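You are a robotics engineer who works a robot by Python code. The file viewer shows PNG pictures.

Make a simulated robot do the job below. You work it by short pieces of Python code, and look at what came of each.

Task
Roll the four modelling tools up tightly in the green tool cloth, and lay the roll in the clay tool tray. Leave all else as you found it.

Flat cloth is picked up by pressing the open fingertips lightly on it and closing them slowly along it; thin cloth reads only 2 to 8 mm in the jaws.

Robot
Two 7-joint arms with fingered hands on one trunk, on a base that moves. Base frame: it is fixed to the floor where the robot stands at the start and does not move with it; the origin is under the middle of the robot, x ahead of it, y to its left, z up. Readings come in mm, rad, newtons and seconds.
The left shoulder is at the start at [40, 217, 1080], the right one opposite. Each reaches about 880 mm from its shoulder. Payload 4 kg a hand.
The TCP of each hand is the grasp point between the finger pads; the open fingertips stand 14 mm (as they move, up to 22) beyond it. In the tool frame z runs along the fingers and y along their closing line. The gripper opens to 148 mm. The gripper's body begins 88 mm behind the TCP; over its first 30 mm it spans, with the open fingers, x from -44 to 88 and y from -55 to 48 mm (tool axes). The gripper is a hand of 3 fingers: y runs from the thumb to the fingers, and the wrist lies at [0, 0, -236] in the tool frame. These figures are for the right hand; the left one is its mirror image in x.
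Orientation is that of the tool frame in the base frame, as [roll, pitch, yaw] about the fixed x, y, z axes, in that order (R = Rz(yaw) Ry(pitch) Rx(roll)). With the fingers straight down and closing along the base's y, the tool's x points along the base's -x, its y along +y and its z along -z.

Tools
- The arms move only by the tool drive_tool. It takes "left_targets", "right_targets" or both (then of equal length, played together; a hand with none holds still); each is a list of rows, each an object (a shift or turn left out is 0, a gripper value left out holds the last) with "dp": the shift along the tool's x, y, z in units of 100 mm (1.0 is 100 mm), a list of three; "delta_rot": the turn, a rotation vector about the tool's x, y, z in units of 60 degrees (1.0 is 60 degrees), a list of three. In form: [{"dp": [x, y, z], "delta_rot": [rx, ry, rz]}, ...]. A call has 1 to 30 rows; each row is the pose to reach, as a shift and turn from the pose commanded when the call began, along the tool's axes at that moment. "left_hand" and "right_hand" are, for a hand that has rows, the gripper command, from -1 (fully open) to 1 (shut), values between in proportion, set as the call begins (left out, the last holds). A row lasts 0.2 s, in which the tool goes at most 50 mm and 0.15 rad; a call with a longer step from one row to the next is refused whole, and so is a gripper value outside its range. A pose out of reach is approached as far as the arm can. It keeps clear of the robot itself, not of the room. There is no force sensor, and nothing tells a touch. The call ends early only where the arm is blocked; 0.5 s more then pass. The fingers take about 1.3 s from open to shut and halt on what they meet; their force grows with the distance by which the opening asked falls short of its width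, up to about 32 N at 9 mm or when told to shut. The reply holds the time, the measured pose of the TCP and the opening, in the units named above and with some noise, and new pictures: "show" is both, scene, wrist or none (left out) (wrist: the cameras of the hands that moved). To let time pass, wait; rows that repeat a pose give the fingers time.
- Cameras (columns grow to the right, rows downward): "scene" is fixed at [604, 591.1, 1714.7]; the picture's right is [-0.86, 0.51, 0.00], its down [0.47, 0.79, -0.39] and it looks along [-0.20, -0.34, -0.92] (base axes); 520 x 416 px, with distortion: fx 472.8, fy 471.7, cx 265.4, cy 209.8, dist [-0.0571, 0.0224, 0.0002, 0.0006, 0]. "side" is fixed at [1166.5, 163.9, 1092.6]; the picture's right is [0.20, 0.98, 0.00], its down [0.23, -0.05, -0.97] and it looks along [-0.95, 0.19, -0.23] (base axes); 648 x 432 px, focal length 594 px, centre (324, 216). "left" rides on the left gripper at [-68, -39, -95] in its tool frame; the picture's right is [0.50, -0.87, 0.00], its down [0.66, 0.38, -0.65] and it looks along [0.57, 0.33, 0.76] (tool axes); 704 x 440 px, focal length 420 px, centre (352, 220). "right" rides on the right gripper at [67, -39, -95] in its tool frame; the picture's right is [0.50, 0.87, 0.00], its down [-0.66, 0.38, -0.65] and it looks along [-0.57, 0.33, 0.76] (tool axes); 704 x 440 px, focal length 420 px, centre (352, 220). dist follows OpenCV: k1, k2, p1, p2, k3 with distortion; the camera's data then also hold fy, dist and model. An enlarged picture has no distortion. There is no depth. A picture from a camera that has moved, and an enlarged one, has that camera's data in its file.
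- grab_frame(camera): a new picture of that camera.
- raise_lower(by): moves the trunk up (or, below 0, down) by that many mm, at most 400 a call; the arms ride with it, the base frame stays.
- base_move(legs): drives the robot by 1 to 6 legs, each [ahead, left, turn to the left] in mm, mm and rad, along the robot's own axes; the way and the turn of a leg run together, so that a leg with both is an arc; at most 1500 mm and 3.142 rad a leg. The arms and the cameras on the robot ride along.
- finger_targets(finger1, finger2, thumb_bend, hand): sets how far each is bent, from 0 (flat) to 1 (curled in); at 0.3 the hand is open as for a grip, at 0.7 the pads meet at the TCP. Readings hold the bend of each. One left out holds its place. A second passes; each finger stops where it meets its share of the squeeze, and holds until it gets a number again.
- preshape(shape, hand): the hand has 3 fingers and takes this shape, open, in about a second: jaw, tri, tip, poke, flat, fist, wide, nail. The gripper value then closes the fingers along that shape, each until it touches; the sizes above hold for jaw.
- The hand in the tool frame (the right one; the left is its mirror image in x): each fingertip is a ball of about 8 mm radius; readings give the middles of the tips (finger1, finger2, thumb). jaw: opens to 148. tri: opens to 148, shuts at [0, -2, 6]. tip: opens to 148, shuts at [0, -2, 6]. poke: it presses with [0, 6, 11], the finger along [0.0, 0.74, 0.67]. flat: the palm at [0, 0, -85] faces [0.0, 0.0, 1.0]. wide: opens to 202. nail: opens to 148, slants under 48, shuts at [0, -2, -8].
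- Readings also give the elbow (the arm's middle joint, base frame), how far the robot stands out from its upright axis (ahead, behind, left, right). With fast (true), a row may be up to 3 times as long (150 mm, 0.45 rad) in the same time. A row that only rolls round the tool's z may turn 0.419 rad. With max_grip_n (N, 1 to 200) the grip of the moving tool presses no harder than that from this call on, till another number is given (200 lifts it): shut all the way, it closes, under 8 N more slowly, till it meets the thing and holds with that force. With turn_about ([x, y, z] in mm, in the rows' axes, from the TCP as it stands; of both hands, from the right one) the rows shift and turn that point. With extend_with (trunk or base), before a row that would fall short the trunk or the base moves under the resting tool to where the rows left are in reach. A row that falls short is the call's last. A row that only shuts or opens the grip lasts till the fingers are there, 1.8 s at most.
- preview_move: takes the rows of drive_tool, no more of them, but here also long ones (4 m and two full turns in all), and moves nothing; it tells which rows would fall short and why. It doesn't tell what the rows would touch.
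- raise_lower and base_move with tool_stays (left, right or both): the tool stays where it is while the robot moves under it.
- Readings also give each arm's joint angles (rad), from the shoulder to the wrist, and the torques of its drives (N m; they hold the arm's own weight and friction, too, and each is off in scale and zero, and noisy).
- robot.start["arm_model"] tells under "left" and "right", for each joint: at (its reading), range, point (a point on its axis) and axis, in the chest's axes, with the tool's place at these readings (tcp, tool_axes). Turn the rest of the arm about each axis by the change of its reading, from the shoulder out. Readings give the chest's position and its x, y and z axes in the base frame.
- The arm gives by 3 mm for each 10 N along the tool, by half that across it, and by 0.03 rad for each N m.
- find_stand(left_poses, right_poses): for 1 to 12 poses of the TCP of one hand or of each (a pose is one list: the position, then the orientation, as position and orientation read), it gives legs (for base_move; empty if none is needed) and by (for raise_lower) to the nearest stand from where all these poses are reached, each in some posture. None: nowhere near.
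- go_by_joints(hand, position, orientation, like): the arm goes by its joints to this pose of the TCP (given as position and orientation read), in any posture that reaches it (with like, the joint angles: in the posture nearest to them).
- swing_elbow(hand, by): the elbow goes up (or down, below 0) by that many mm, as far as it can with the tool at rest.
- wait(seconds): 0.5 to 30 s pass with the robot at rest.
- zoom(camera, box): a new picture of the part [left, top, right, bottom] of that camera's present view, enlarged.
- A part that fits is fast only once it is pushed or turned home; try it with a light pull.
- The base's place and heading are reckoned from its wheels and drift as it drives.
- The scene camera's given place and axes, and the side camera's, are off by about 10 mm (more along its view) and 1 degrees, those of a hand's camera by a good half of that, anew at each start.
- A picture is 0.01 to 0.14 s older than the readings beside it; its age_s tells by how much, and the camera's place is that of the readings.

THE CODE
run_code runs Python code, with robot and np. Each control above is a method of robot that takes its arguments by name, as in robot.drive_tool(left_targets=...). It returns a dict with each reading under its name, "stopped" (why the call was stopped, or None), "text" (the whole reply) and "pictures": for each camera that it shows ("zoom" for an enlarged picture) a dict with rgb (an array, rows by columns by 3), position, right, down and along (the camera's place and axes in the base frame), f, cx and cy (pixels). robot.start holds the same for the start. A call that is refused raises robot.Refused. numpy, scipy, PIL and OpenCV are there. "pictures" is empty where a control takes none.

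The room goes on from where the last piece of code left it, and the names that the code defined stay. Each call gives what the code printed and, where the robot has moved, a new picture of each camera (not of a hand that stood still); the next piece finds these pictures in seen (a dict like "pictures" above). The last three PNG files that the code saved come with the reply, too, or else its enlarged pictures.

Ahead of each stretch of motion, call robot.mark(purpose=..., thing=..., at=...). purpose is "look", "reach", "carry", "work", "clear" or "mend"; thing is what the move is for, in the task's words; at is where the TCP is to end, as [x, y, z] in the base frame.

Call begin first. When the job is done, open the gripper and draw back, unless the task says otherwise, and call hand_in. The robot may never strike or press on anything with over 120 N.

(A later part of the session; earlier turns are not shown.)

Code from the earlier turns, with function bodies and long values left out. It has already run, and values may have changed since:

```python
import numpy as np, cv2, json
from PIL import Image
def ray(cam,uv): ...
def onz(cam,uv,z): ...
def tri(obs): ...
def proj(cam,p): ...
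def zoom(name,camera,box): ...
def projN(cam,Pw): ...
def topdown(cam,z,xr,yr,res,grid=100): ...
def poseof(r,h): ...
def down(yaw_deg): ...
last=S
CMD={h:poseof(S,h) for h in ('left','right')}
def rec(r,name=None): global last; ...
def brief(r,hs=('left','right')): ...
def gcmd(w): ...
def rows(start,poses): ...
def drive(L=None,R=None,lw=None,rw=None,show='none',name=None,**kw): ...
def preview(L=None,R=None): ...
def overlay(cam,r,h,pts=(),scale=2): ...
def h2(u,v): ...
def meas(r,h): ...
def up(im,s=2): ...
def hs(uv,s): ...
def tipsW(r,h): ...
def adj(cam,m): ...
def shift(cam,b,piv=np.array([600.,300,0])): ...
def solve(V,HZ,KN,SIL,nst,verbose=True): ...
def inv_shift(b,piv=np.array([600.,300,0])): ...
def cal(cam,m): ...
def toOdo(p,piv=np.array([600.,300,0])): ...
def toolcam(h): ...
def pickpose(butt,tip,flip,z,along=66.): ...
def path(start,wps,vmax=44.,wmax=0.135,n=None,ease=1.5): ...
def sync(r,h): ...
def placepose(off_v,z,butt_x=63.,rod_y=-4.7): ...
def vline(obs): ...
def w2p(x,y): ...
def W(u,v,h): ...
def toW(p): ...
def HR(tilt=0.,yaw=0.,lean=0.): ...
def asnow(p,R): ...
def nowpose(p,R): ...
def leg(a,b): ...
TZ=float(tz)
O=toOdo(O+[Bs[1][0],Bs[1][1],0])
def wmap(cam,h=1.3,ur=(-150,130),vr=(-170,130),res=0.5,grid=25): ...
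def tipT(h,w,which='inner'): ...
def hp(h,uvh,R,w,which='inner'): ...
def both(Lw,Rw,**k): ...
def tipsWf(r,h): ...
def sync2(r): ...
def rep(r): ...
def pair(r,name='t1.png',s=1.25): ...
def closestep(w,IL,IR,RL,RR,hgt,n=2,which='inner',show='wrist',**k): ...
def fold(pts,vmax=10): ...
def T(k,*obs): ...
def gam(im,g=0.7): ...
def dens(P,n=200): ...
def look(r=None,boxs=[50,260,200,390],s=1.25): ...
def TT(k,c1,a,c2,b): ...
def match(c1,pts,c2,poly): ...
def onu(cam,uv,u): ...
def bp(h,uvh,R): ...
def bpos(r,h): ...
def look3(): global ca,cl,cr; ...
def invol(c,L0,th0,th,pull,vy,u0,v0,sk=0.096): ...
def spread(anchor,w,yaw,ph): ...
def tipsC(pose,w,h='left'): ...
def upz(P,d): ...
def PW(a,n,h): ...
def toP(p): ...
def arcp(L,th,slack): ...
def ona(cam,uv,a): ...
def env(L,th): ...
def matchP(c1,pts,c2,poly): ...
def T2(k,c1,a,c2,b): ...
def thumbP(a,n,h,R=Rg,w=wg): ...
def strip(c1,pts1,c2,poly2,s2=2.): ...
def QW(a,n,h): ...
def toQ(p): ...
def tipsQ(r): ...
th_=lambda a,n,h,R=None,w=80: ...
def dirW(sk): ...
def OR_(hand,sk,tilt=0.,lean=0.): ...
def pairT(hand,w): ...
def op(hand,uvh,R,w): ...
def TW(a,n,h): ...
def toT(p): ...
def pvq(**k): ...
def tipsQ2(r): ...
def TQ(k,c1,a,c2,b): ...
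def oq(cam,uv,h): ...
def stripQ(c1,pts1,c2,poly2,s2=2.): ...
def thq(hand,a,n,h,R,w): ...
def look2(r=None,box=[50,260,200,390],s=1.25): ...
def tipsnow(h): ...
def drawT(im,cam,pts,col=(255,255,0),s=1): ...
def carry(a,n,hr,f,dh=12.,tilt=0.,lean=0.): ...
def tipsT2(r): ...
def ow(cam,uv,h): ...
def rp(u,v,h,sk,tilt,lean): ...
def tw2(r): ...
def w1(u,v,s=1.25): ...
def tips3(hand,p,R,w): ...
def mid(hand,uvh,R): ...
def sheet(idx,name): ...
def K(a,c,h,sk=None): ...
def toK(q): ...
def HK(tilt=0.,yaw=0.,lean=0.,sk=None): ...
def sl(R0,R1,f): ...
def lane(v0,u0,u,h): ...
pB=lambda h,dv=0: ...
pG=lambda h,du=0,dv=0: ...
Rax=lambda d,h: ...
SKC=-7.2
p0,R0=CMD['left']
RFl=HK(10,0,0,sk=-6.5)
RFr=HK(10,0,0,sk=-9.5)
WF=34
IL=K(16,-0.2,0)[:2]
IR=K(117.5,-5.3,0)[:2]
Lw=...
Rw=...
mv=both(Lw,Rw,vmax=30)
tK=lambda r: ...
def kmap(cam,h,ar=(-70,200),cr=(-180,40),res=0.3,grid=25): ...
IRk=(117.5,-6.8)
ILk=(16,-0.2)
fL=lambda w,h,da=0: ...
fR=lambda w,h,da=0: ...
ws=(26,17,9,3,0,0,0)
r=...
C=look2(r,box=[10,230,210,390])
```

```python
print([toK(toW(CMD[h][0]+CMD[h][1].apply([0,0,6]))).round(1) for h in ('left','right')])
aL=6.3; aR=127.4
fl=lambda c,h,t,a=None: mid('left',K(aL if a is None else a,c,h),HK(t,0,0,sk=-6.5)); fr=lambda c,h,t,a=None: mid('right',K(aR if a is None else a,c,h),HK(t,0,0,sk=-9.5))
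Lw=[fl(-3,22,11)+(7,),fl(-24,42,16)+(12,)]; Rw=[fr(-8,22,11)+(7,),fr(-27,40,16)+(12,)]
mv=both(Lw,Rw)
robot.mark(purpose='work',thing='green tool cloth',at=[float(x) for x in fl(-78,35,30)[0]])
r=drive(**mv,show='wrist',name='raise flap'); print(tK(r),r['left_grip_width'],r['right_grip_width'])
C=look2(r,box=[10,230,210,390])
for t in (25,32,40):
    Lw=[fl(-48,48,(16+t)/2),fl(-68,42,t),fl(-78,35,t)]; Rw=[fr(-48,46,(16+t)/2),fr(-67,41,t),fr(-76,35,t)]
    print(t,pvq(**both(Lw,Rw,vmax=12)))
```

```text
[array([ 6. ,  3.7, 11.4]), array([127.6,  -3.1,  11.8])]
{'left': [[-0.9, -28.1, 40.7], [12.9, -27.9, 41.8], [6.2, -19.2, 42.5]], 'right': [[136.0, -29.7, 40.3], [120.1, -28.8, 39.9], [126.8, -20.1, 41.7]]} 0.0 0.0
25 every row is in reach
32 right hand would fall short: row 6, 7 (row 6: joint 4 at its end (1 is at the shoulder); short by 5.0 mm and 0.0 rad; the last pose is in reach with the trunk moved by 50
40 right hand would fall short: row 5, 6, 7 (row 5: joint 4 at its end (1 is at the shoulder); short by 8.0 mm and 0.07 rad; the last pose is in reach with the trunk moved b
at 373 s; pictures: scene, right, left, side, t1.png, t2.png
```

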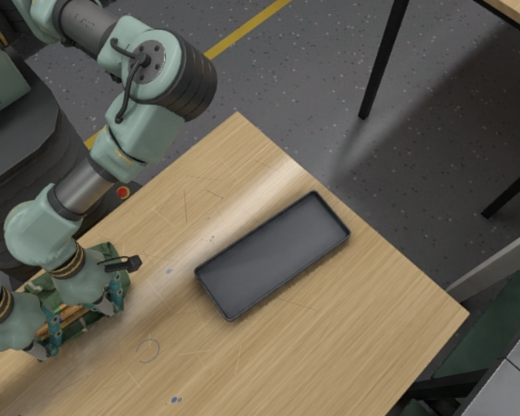

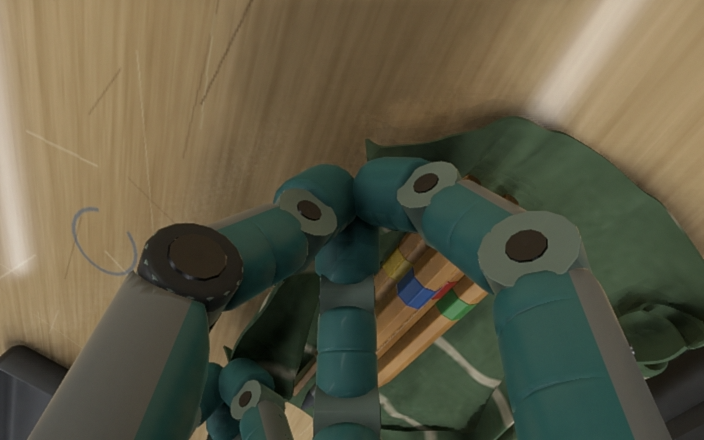

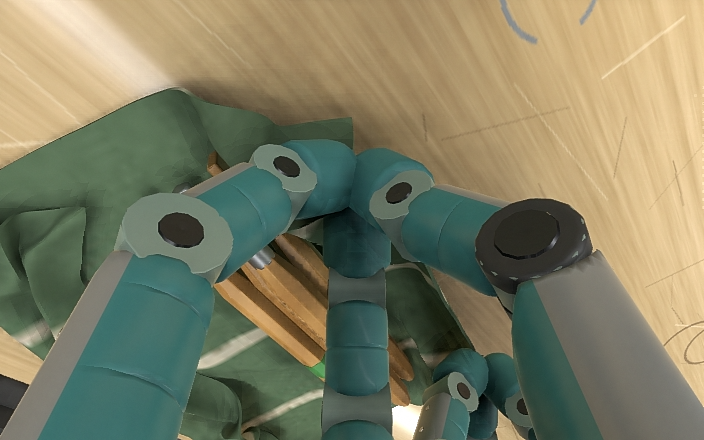

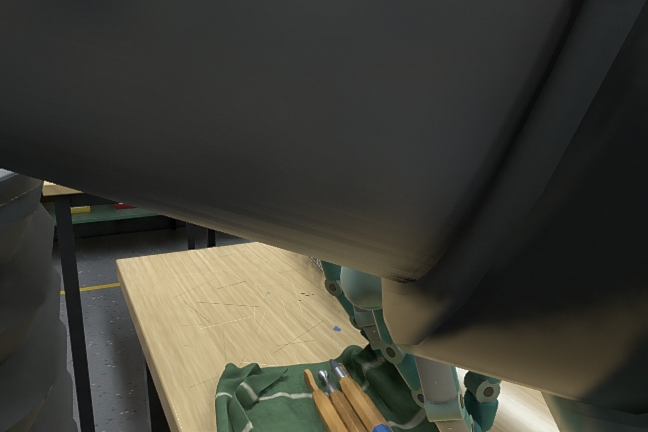

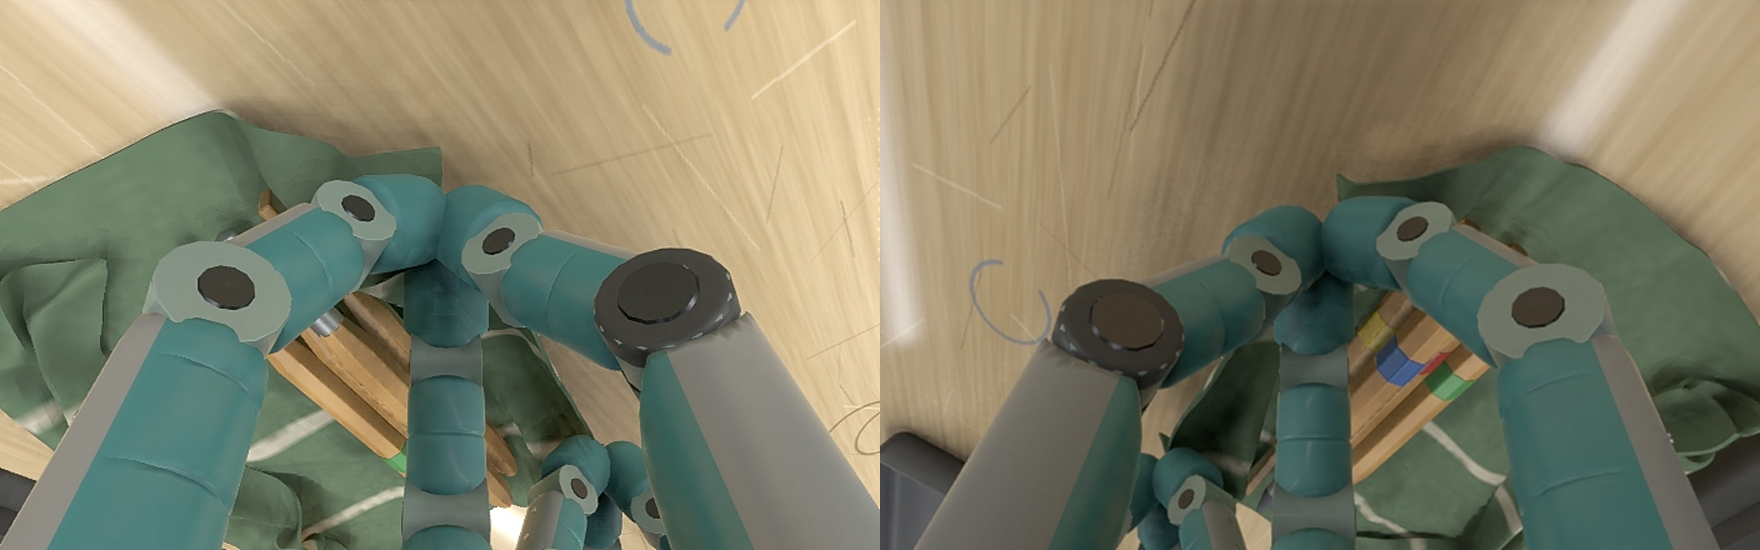

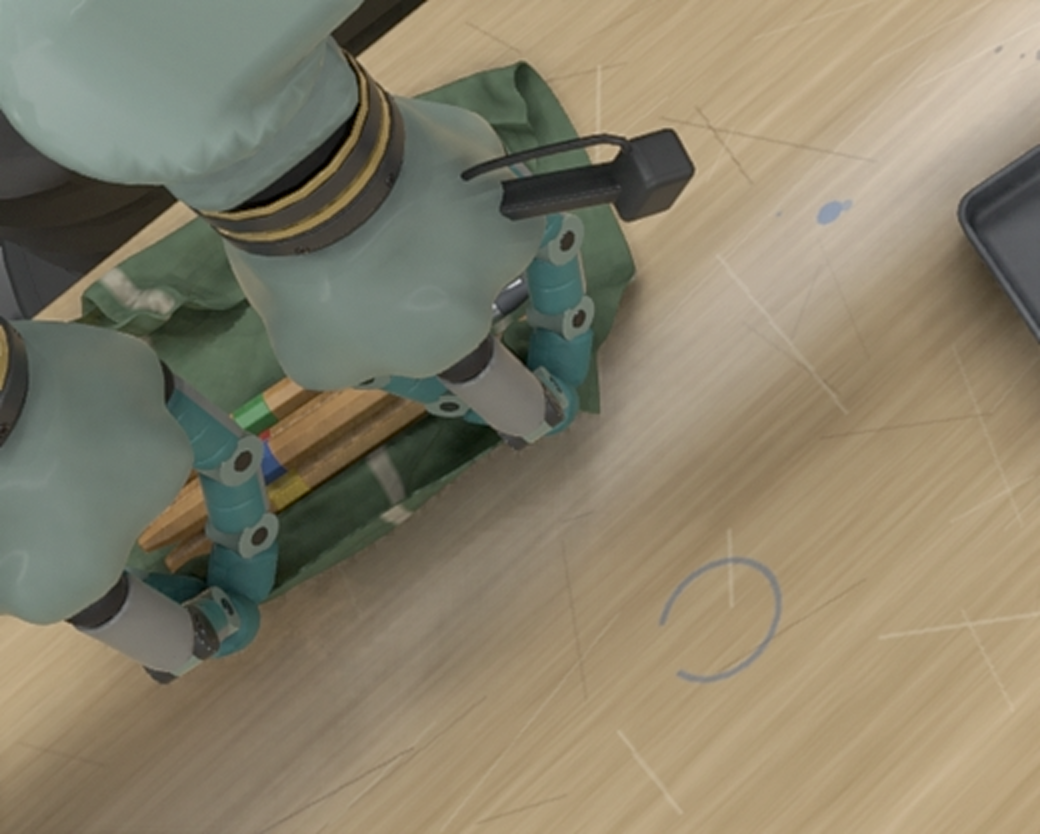

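```python
Lw=[fl(-48,48,21),fl(-71,42,25)]; Rw=[fr(-48,46,21),fr(-70,41,25)]
r=drive(**both(Lw,Rw,vmax=11),show='wrist',name='flap over'); print(tK(r),r['left_grip_width'],r['right_grip_width'])
C=look2(r,box=[20,250,160,362])
z=robot.zoom(camera='side',box=[240,300,460,432])['pictures']['zoom']; Image.fromarray(up(gam(z['rgb'],.75),2)).save('t3.png')
```

```text
{'left': [[-0.3, -75.5, 41.5], [13.5, -75.5, 42.6], [6.8, -67.0, 44.6]], 'right': [[136.1, -73.0, 38.2], [120.2, -72.2, 37.9], [126.9, -63.8, 41.2]]} 0.0 0.0
at 375 s; pictures: scene, right, left, side, t1.png, t2.png, t3.png
```

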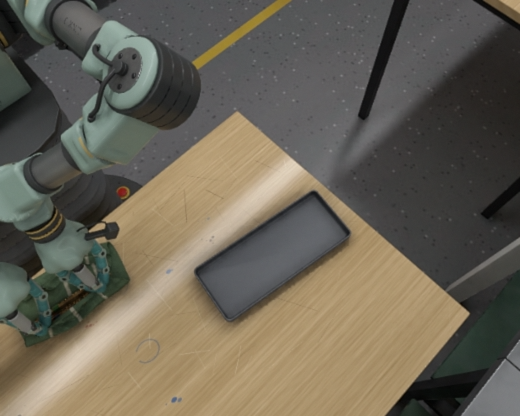

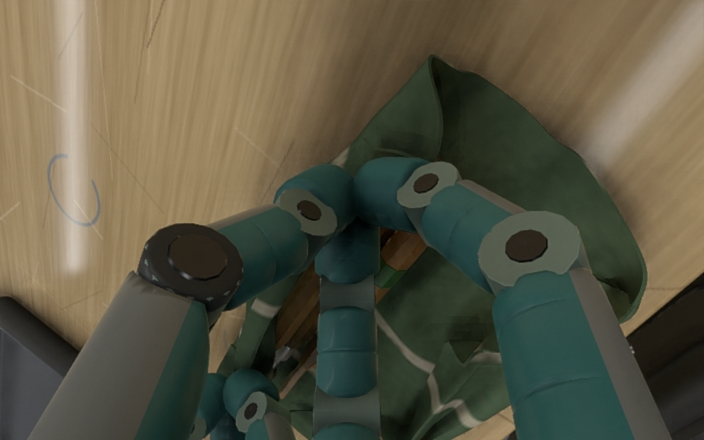

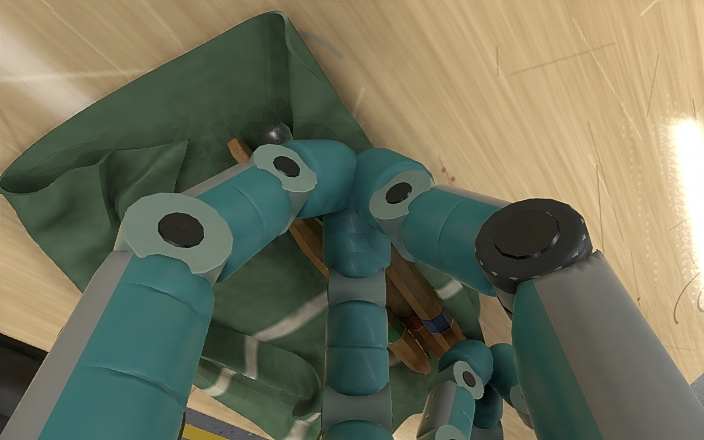

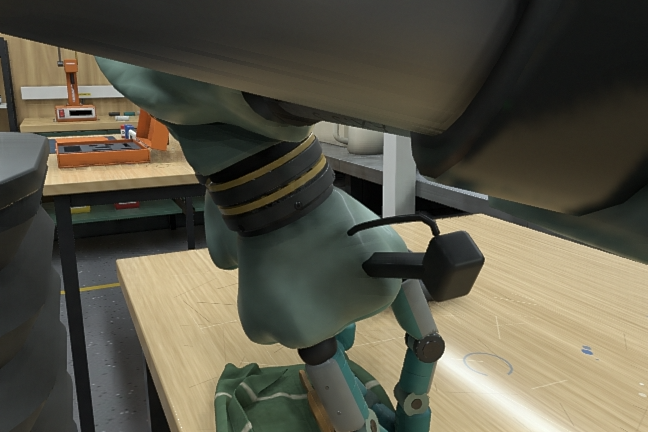

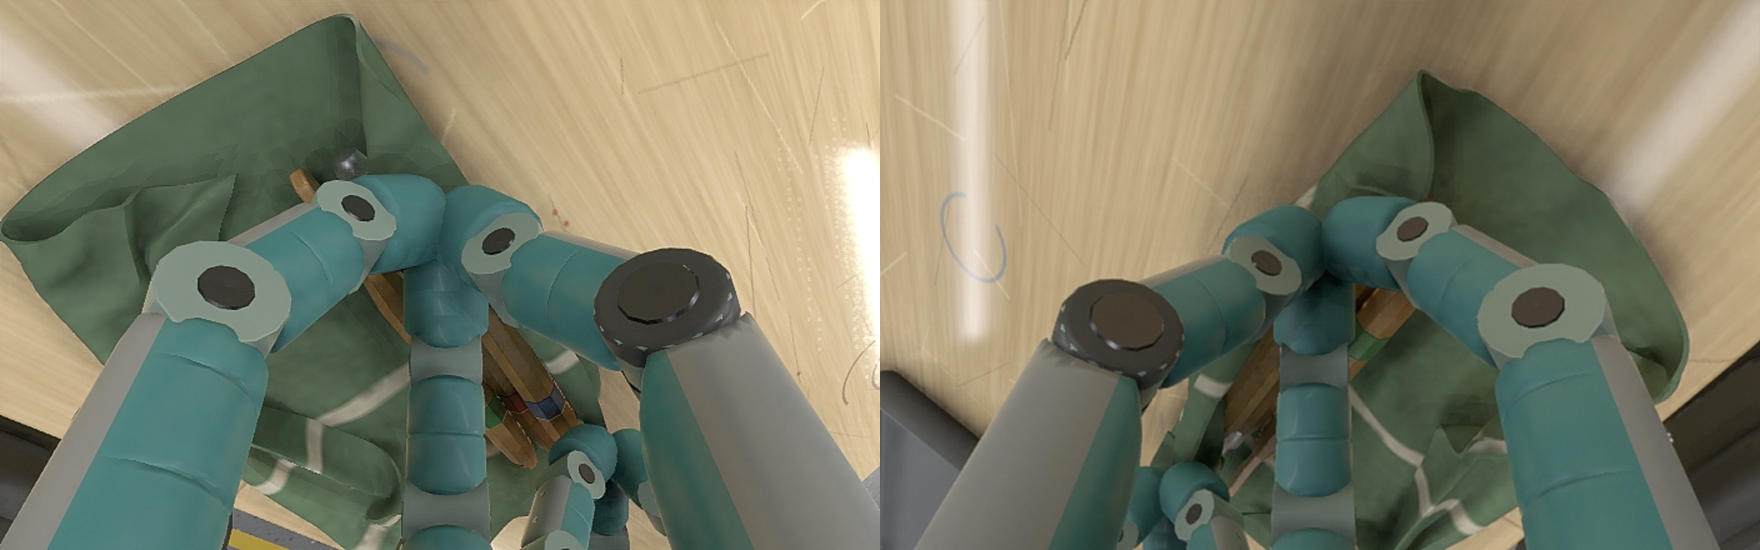

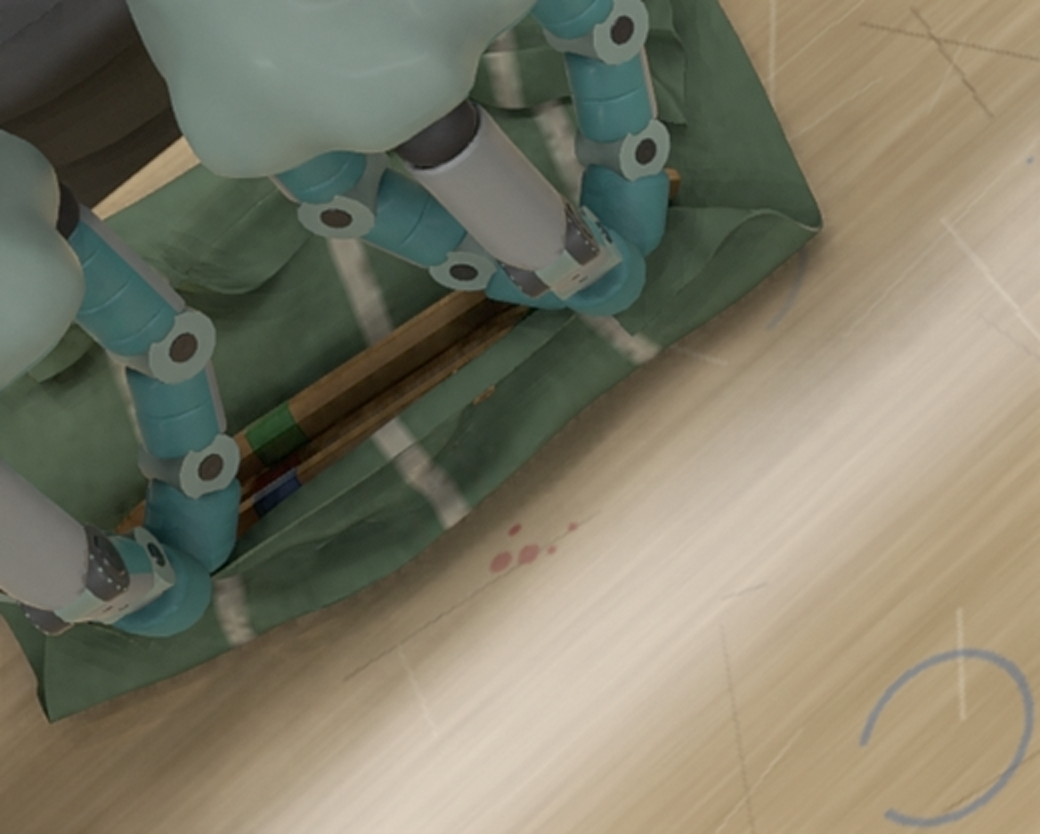

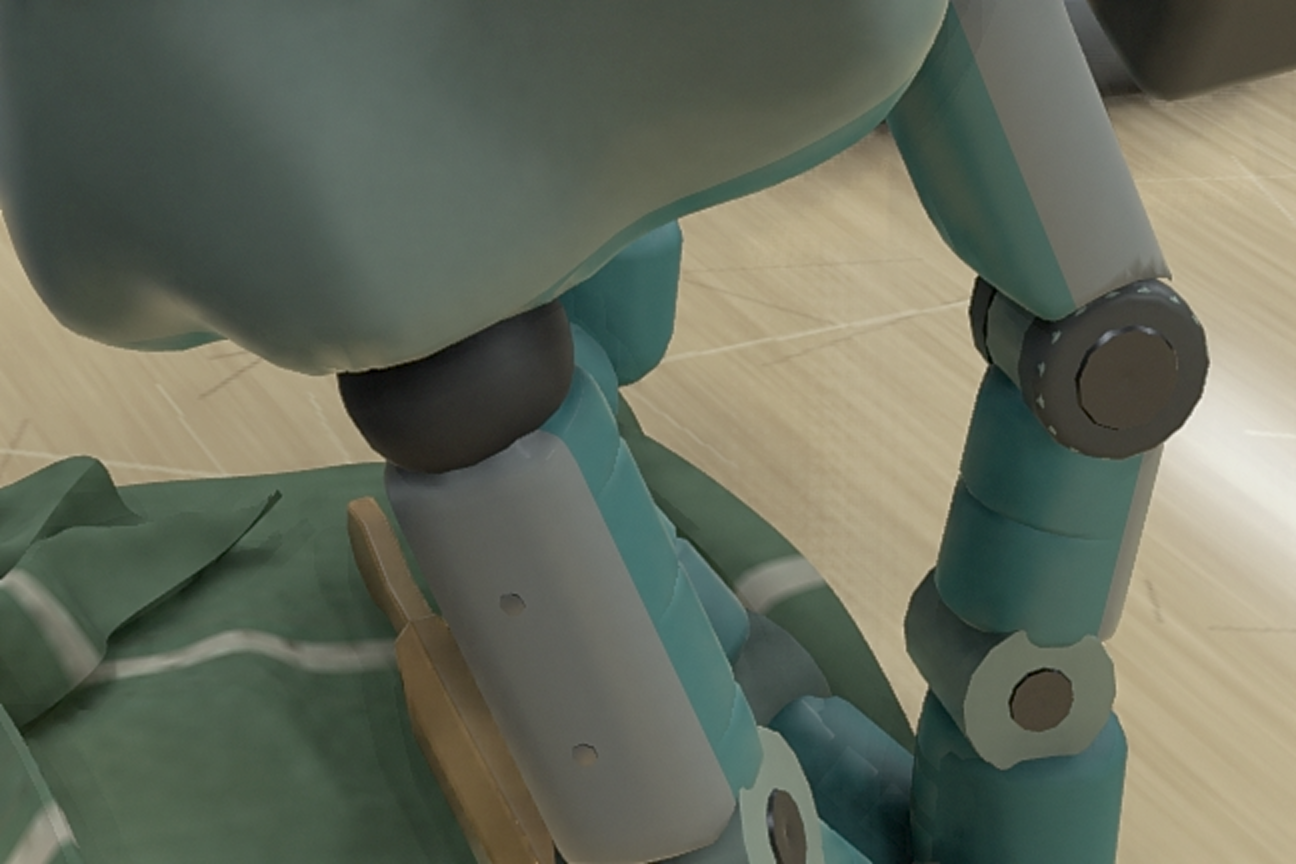

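```python
cS=C['scene']; cL=C['left']; cR=C['right']
oK=lambda cam,uv,h: toK(ow(cam,uv,h)).round(1).tolist()
for k,p in {'back L':(820,225),'back s1':(650,358),'back s2':(458,522),'back s3':(240,642),'back R':(50,720)}.items(): print(k,oK(cS,h2(*p),8))
print('G band',oK(cS,h2(275,435),8),'B band',oK(cS,h2(277,492),24),'hem s2 @30',oK(cS,h2(385,428),30))
for nm,obs in {'back L':[(cL,w1(350,15)),(cS,h2(820,225))],'back R':[(cR,w1(1421-880,71)),(cS,h2(50,720))],'hem s2':[(cL,w1(548,365)),(cR,w1(1228-880,392)),(cS,h2(385,428))]}.items():
    p,e=tri(obs); print(nm,toK(toW(p)).round(1),np.round(e,1))
print('G tip',oK(cL,w1(299,176),8),'R ball',oK(cL,w1(349,163),7.6),'G butt',oK(cL,w1(528,463),7.6))
```

```text
back L [-39.9, -57.0, 8.0]
back s1 [12.3, -53.0, 8.0]
back s2 [71.2, -45.5, 8.0]
back s3 [128.0, -51.8, 8.0]
back R [173.5, -62.7, 8.0]
G band [97.7, -92.6, 8.0] B band [99.9, -72.9, 24.0] hem s2 @30 [70.0, -68.6, 30.0]
back L [-40.  -56.5   9.3] [0. 0.]
back R [171.4 -61.4  13. ] [0.8 0.8]
hem s2 [ 67.4 -67.   36.4] [1.  1.5 1.7]
G tip [-17.0, -89.9, 8.0] R ball [-11.6, -77.6, 7.6] G butt [140.2, -94.1, 7.6]
at 375 s; pictures: none, as the robot has not moved
```

```python
C=look2()
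z=robot.zoom(camera='side',box=[150,130,450,330])['pictures']['zoom']
s=robot.grab_frame(camera='scene')['pictures']['scene']
sd=robot.grab_frame(camera='side')['pictures']['side']
Image.fromarray(np.hstack([up(s['rgb'],1.5)[:620], np.pad(up(sd['rgb'],1.4),((0,620-up(sd['rgb'],1.4).shape[0]),(0,0),(0,0)))])).save('t3.png')
print(tK(last))
```

```text
{'left': [[-0.3, -75.5, 41.5], [13.5, -75.5, 42.6], [6.8, -67.0, 44.6]], 'right': [[136.1, -73.0, 38.2], [120.2, -72.2, 37.9], [126.9, -63.8, 41.2]]}
at 375 s; pictures: t1.png, t2.png, t3.png
```

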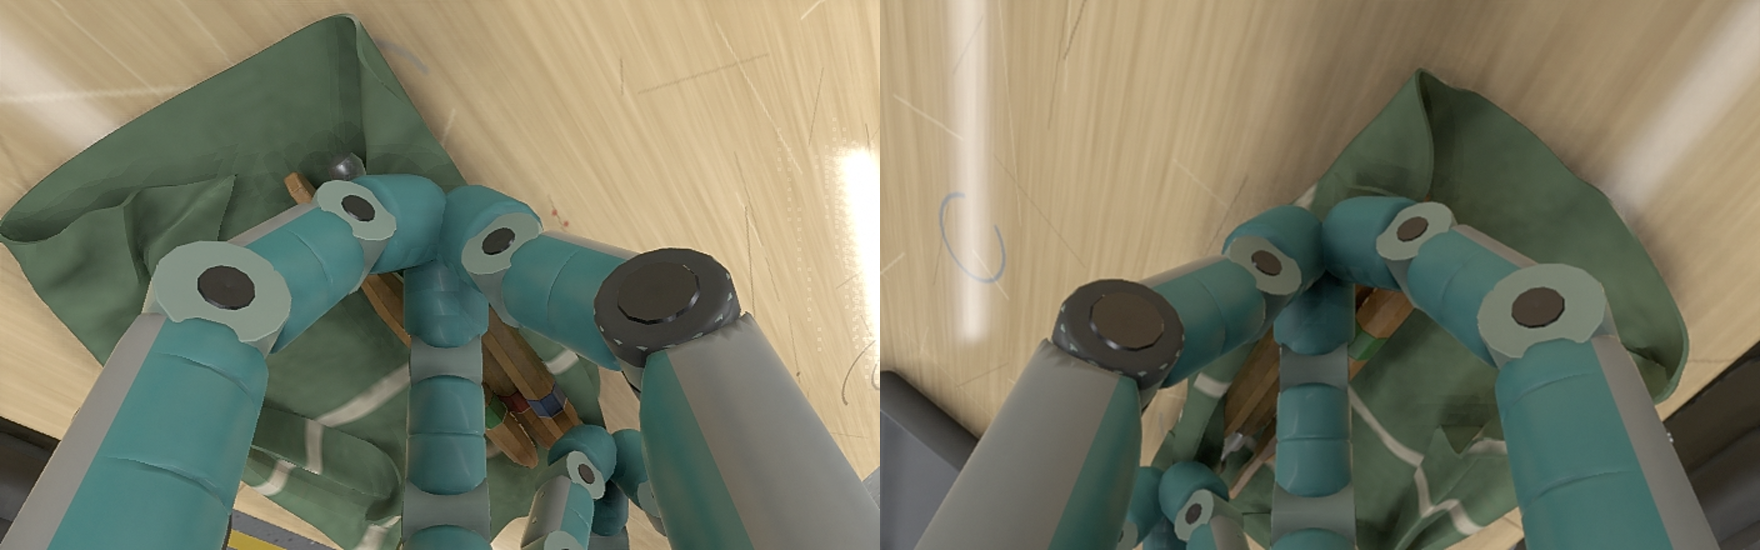

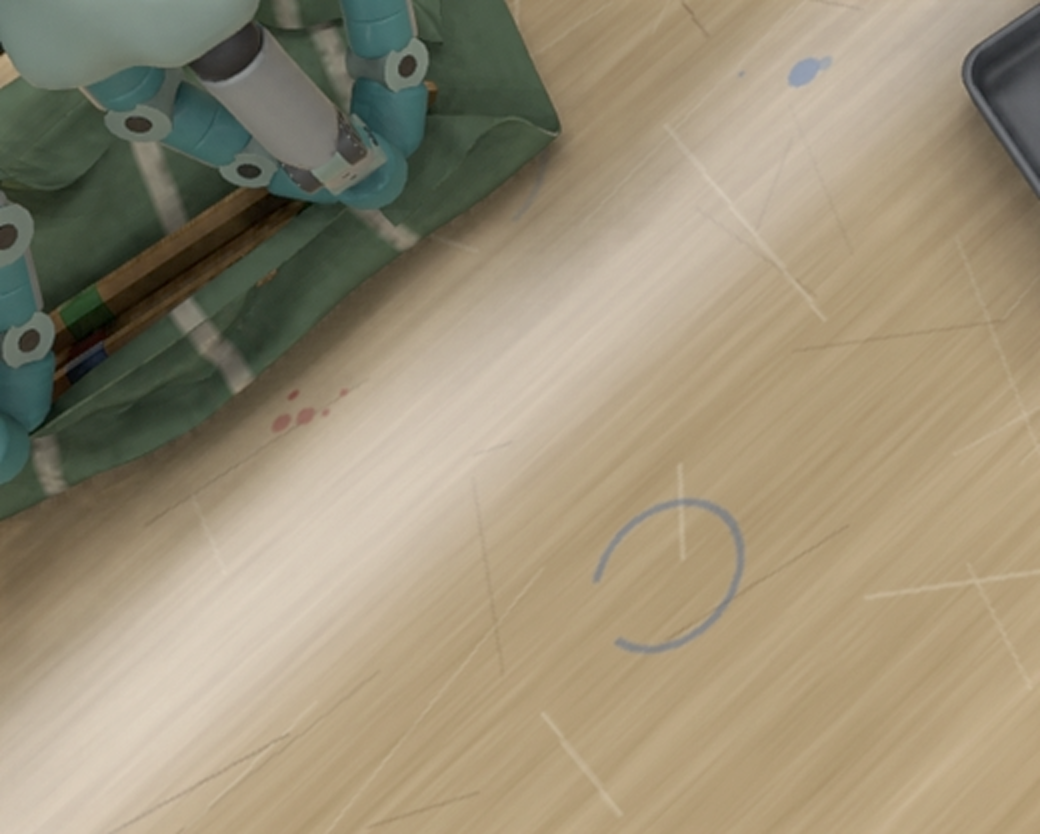

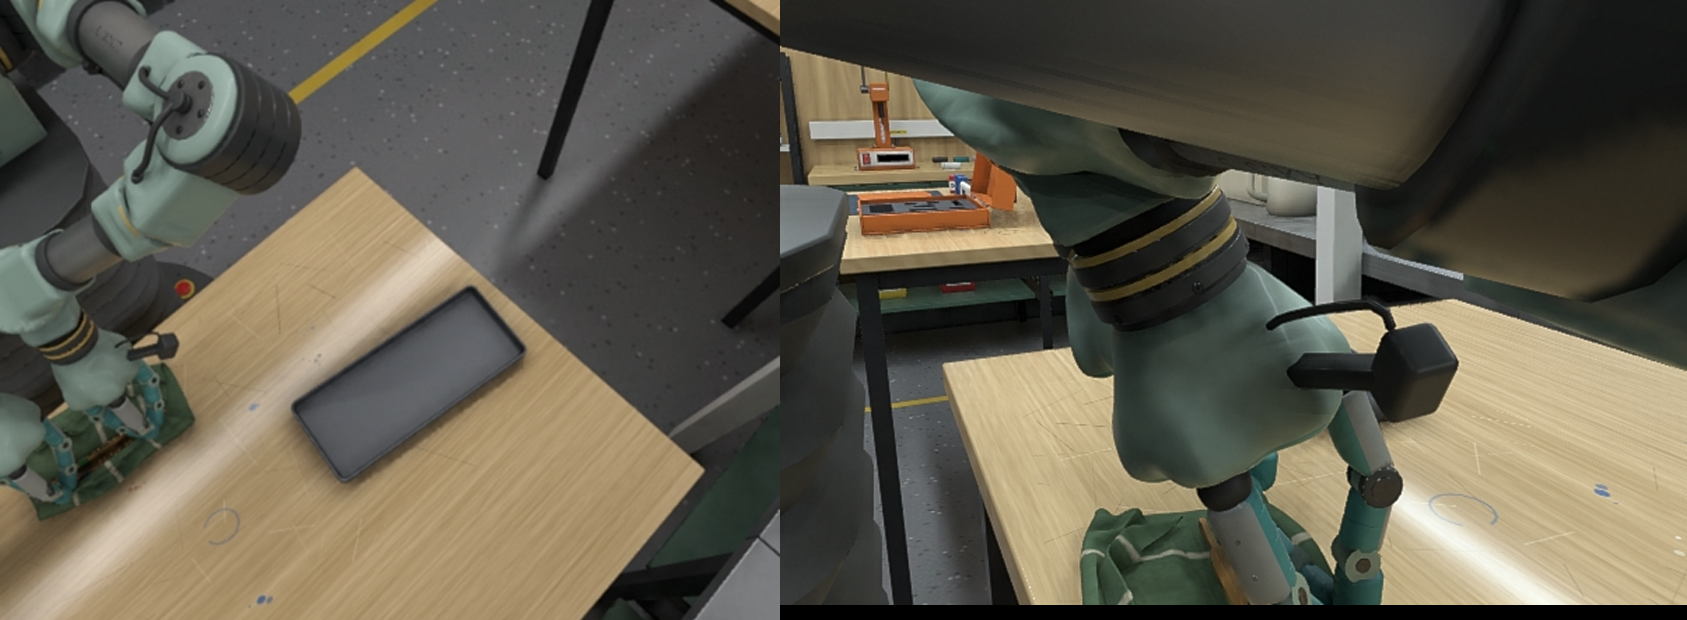

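```python
print(aL,aR)
RL=HK(25,0,0,sk=-6.5); RR=HK(25,0,0,sk=-9.5)
m1=both([fl(-74.5,40.5,25),fl(-78,37.5,25)],[fr(-73.5,40,25),fr(-77,37.5,25)],vmax=4.)
print(len(m1['L']),pvq(**m1))
w=14
def th(hand,a,c,h,R,w): return hp(hand,K(a,c,h),R,w,'thumb')
Lw=[th('left',aL,-79,37,RL,w)+(9.,),th('left',aL,-88,32.5,RL,w)+(7.,),th('left',aL,-95,40,RL,w)+(12.,),mid('left',K(-5,-125,85),HK(15))]
Rw=[th('right',aR,-80,39,RR,w)+(9.,),th('right',aR,-89,34.5,RR,w)+(7.,),th('right',aR,-96,42,RR,w)+(12.,),mid('right',K(135,-125,85),HK(15))]
for hnd,ws in (('left',Lw),('right',Rw)):
    for x in ws: print(hnd,[toK(t).round(1).tolist() for t in tips3(hnd,x[0],x[1],w)])
sv=dict(CMD); CMD['left']=m1['L'][-1]; CMD['right']=m1['R'][-1]
m2=both(Lw,Rw,vmax=30.); CMD.update(sv)
print(len(m2['L']))
print(pvq(L=m1['L']+m2['L'],R=m1['R']+m2['R']))
for (p,R) in m2['R']: print(toK(tips3('right',p,R,w)[2]).round(1))
```

```text
6.3 127.4
4 every row is in reach
left [[-6.5, -99.6, 27.5], [19.5, -99.2, 27.5], [6.3, -79.0, 37.0]]
left [[-6.4, -108.6, 23.0], [19.5, -108.2, 23.0], [6.3, -88.0, 32.5]]
left [[-6.5, -115.5, 30.5], [19.5, -115.3, 30.5], [6.3, -95.0, 40.0]]
left [[-18.0, -132.2, 83.1], [8.0, -132.2, 83.1], [-5.0, -110.5, 88.9]]
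right [[139.5, -100.9, 29.5], [113.6, -99.8, 29.5], [127.4, -80.0, 39.0]]
right [[139.6, -109.9, 25.0], [113.6, -108.8, 25.0], [127.4, -89.0, 34.5]]
right [[139.6, -116.9, 32.5], [113.6, -115.9, 32.5], [127.4, -96.0, 42.0]]
right [[147.9, -132.2, 83.1], [122.0, -132.2, 83.1], [135.0, -110.5, 88.9]]
8
right hand would fall short: row 7, 8, 9, 10, 11, 12 (row 7: joint 4 at its end (1 is at the shoulder); short by 4.0 mm and 0.0 rad; the last pose is in reach with the tr
[127.8 -66.1  43.3]
[127.5 -73.5  41.3]
[127.4 -81.   38.5]
[127.3 -86.5  35.2]
[127.3 -94.   38.7]
[ 128.8 -103.6   57.5]
[ 133.  -109.8   80.3]
[ 135.  -110.5   88.9]
at 375 s; pictures: scene, side
```

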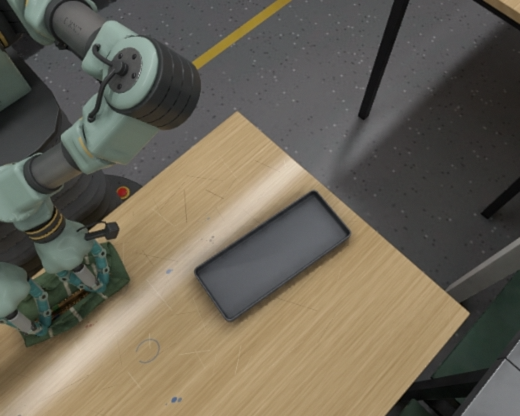

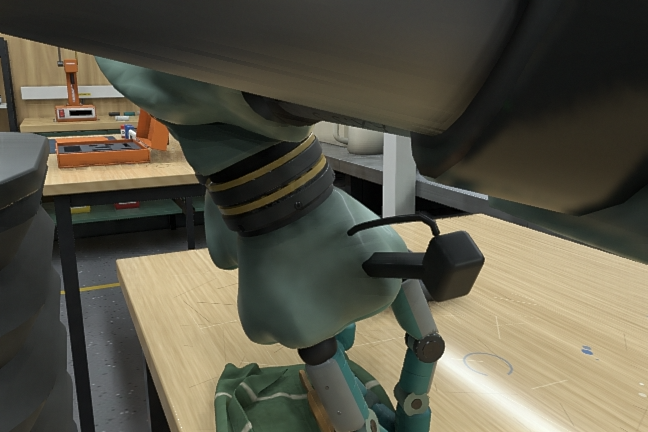

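```python
for c,h in [(-100,30),(-125,80),(-150,10),(-150,60),(-165,10),(-165,50)]:
    for t in (20,15,10,5,0,-5,-10,-15):
        tgt=mid('right',K(135,c,h),HK(t))
        s=pvq(R=path(CMD['right'],[tgt],vmax=44.))
        if s.startswith('every'): print(c,h,'ok at tilt',t); break
    else: print(c,h,s)
print(last['text'][:1500])
```

```text
-100 30 ok at tilt 20
-125 80 ok at tilt 10
-150 10 ok at tilt 5
-150 60 ok at tilt 5
-165 10 ok at tilt 5
-165 50 ok at tilt 0
time_s: 375.1
left_position: [738.5, 263.0, 898.5]
left_orientation: [-2.708, 0.0, 0.097]
left_grip_width: 0.0
left_shape: jaw
left_bend: [0.7, 0.7, 0.7]
left_fingertips: [[-6.9, 3.1, 6.5], [6.9, 2.7, 5.4], [0.3, -5.9, 7.2]]
left_joint angles: [1.852, 0.105, -2.108, 2.29, -2.525, 1.478, 1.798]
left_joint torques: [14.41, 0.23, 3.79, 0.37, -0.34, 0.23, -0.02]
left_elbow: [521.6, 217.2, 1265.9]
right_position: [858.3, 277.0, 895.0]
right_orientation: [-2.703, 0.001, 0.049]
right_grip_width: 0.0
right_shape: jaw
right_bend: [0.69, 0.7, 0.7]
right_fingertips: [[9.2, 4.4, 6.6], [-6.7, 4.3, 7.0], [-0.4, -4.9, 7.7]]
right_joint angles: [1.318, 0.504, -1.588, 2.473, 1.822, -2.381, -0.218]
right_joint torques: [14.94, 0.0, 4.57, 1.47, -0.1, -0.26, 0.05]
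right_elbow: [1115.0, 302.4, 1094.9]
left joints allow a turn about the tool's z of: [5.585, -1.745]
right joints allow a turn about the tool's z of: [3.316, -2.967]
trunk travel left (down, up): [-350.0, 156.0]
robot x, y, heading: [821.9, -128.7, 1.764]
stands out: [473.0, 276.0, 309.0, 431.0]
chest position: [819.3, -121.3, 1177.7]
chest axes: [[-0.1908, 0.9816, -0.0042], [-0.9816, -0.1908, 0.0006], [-0.0003, 0.0042, 1.0]]
at 375 s; pictures: scene, side
```

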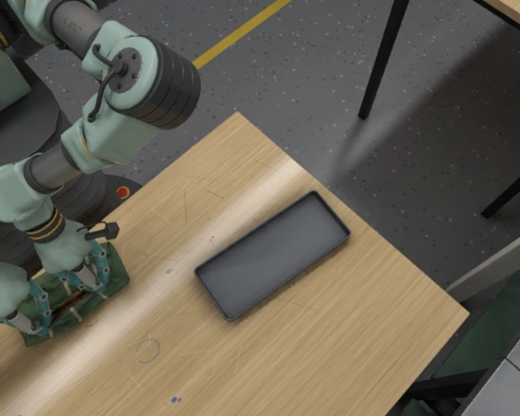

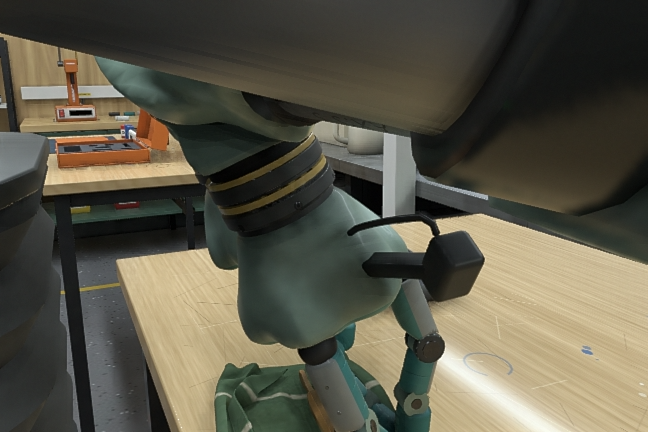

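```python
m1=both([fl(-74.5,40.5,24),fl(-78,37.5,22)],[fr(-73.5,40,24),fr(-77,37.5,22)],vmax=4.)
w=14
RLt=lambda t:HK(t,0,0,sk=-6.5); RRt=lambda t:HK(t,0,0,sk=-9.5)
Lw=[th('left',aL,-79,36.5,RLt(19),w)+(7.,),th('left',aL,-88,32,RLt(15),w)+(7.,),th('left',aL,-95,40,RLt(12),w)+(12.,),mid('left',K(-5,-128,85),HK(0))]
Rw=[th('right',aR,-80,39,RRt(19),w)+(7.,),th('right',aR,-89,34.5,RRt(15),w)+(7.,),th('right',aR,-96,42,RRt(12),w)+(12.,),mid('right',K(135,-128,85),HK(0))]
sv=dict(CMD); CMD['left']=m1['L'][-1]; CMD['right']=m1['R'][-1]
m2=both(Lw,Rw,vmax=30.); CMD.update(sv)
s=pvq(L=m1['L']+m2['L'],R=m1['R']+m2['R']); print(s,len(m2['L']))
if s.startswith('every'):
    robot.mark(purpose='work',thing='green tool cloth: lay the inner flap over the tools',at=m1['R'][-1][0].tolist())
    r=drive(**m1,name='flap down')
    print(tK(r))
    robot.mark(purpose='reach',thing='near corners of the green tool cloth',at=m2['R'][-1][0].tolist())
    r=drive(**m2,lw=w,rw=w,max_grip_n=200,show='wrist',name='flap release')
    print(tK(r))
    C=look2(r,box=[20,230,170,360])
```

```text
every row is in reach 8
{'left': [[-0.5, -82.2, 36.0], [13.3, -82.1, 37.1], [6.6, -73.5, 38.7]], 'right': [[136.9, -81.1, 34.9], [121.0, -80.3, 34.6], [127.7, -72.7, 37.7]]}
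{'left': [[-17.5, -135.7, 85.5], [8.6, -134.3, 86.9], [-4.9, -112.7, 86.1]], 'right': [[147.7, -134.1, 86.7], [121.6, -135.1, 86.1], [134.7, -112.1, 87.0]]}
at 379 s; pictures: scene, right, left, side, t1.png, t2.png
```

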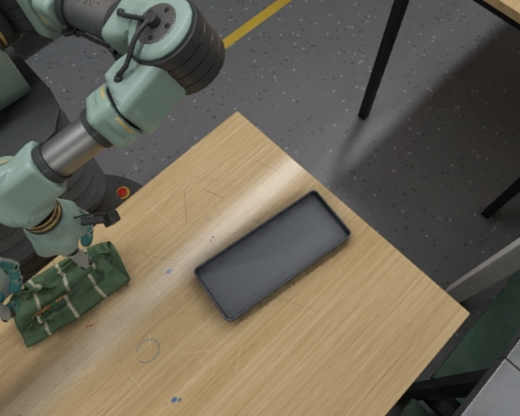

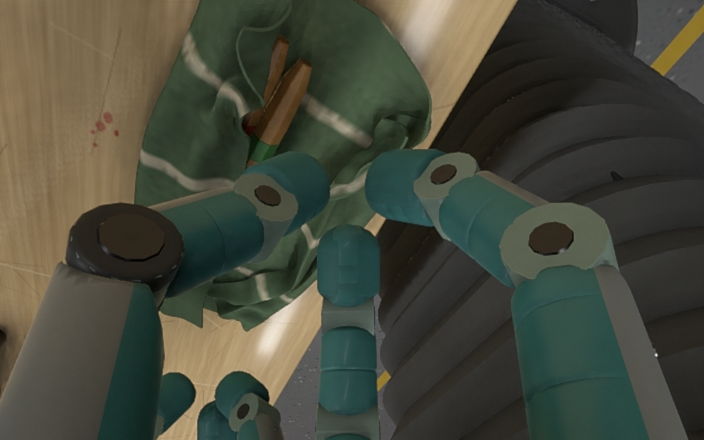

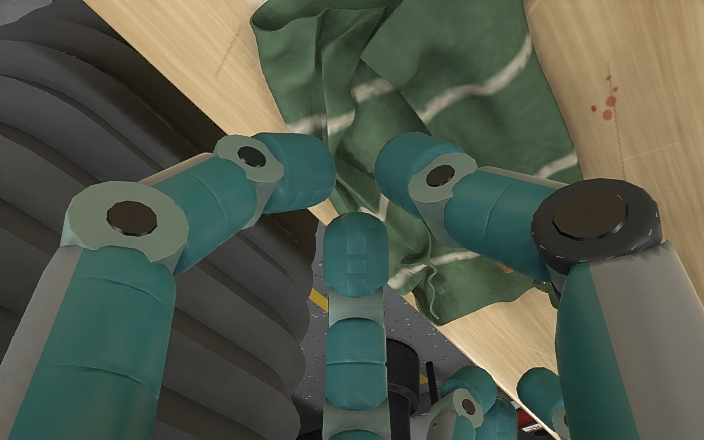

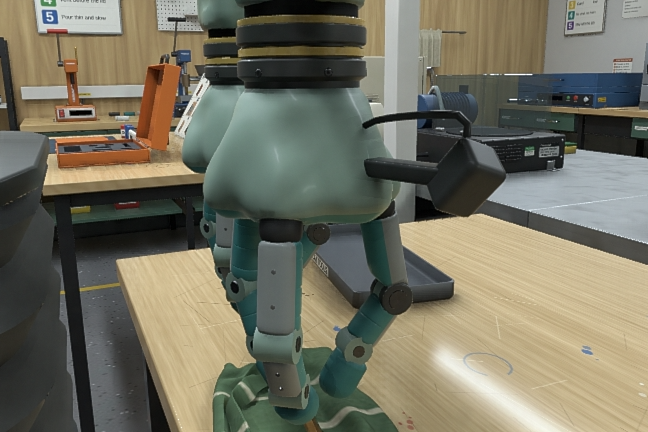

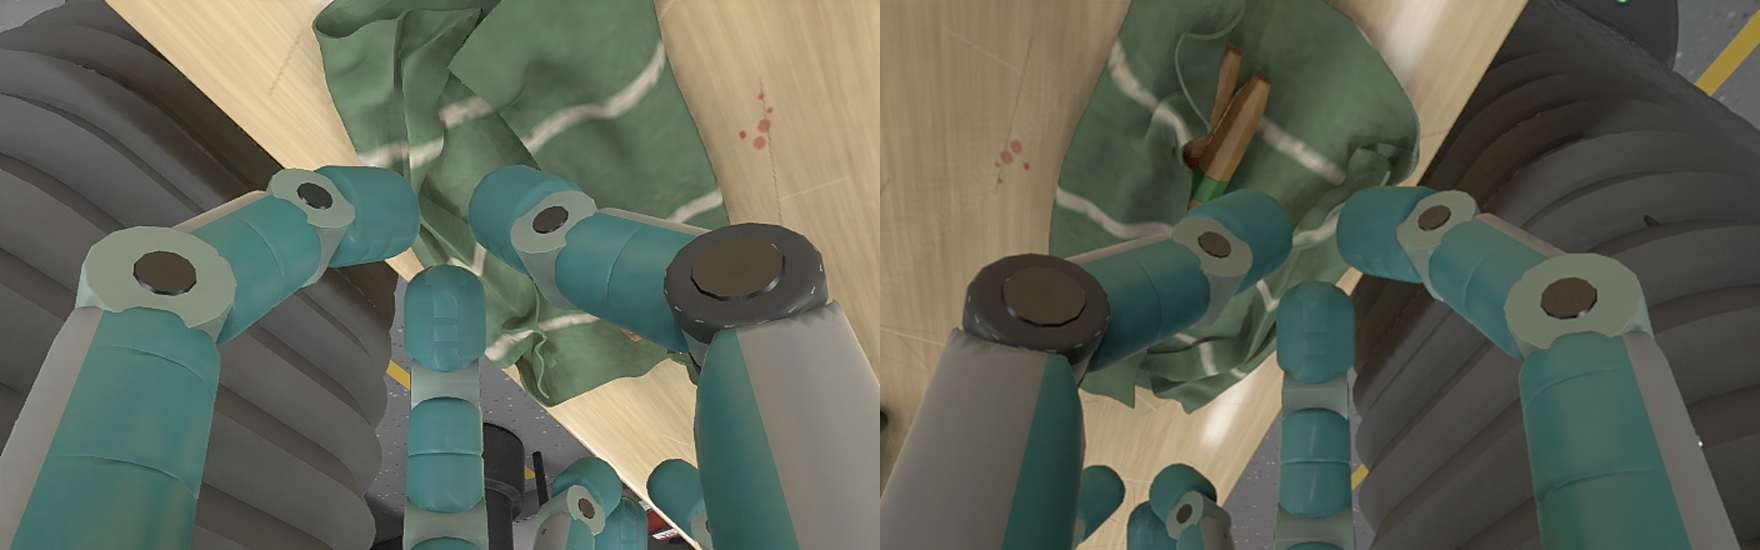

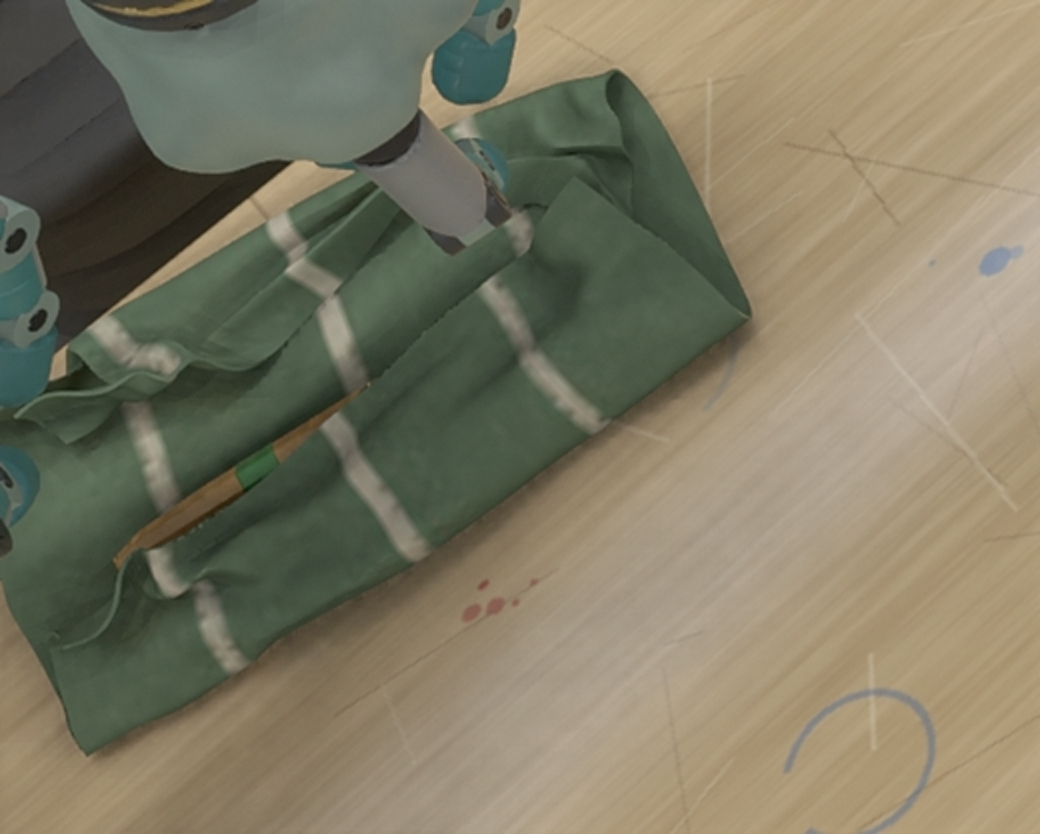

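```python
zl=cal(robot.zoom(camera='scene',box=[70,230,140,286])['pictures']['zoom'],'scene')
zr=cal(robot.zoom(camera='scene',box=[0,270,80,350])['pictures']['zoom'],'scene')
zs=cal(robot.zoom(camera='side',box=[200,330,420,432])['pictures']['zoom'],'side')
print(zl['rgb'].shape,zr['rgb'].shape,zs['rgb'].shape)
a=up(gam(zl['rgb'],.65),1.7); b=up(gam(zr['rgb'],.65),1.7)
H=max(a.shape[0],b.shape[0]); pad=lambda x:np.pad(x,((0,H-x.shape[0]),(0,0),(0,0)))
Image.fromarray(np.hstack([pad(b),pad(a)])).save('t1.png')
Image.fromarray(up(gam(zs['rgb'],.65),2)).save('t2.png')
Image.fromarray(kmap(C['scene'],10,ar=(-70,210),cr=(-190,-20),res=0.22)).save('t3.png')
print(b.shape,a.shape)
```

```text
(417, 520, 3) (417, 520, 3) (432, 648, 3)
(709, 884, 3) (709, 884, 3)
at 379 s; pictures: t1.png, t2.png, t3.png
```

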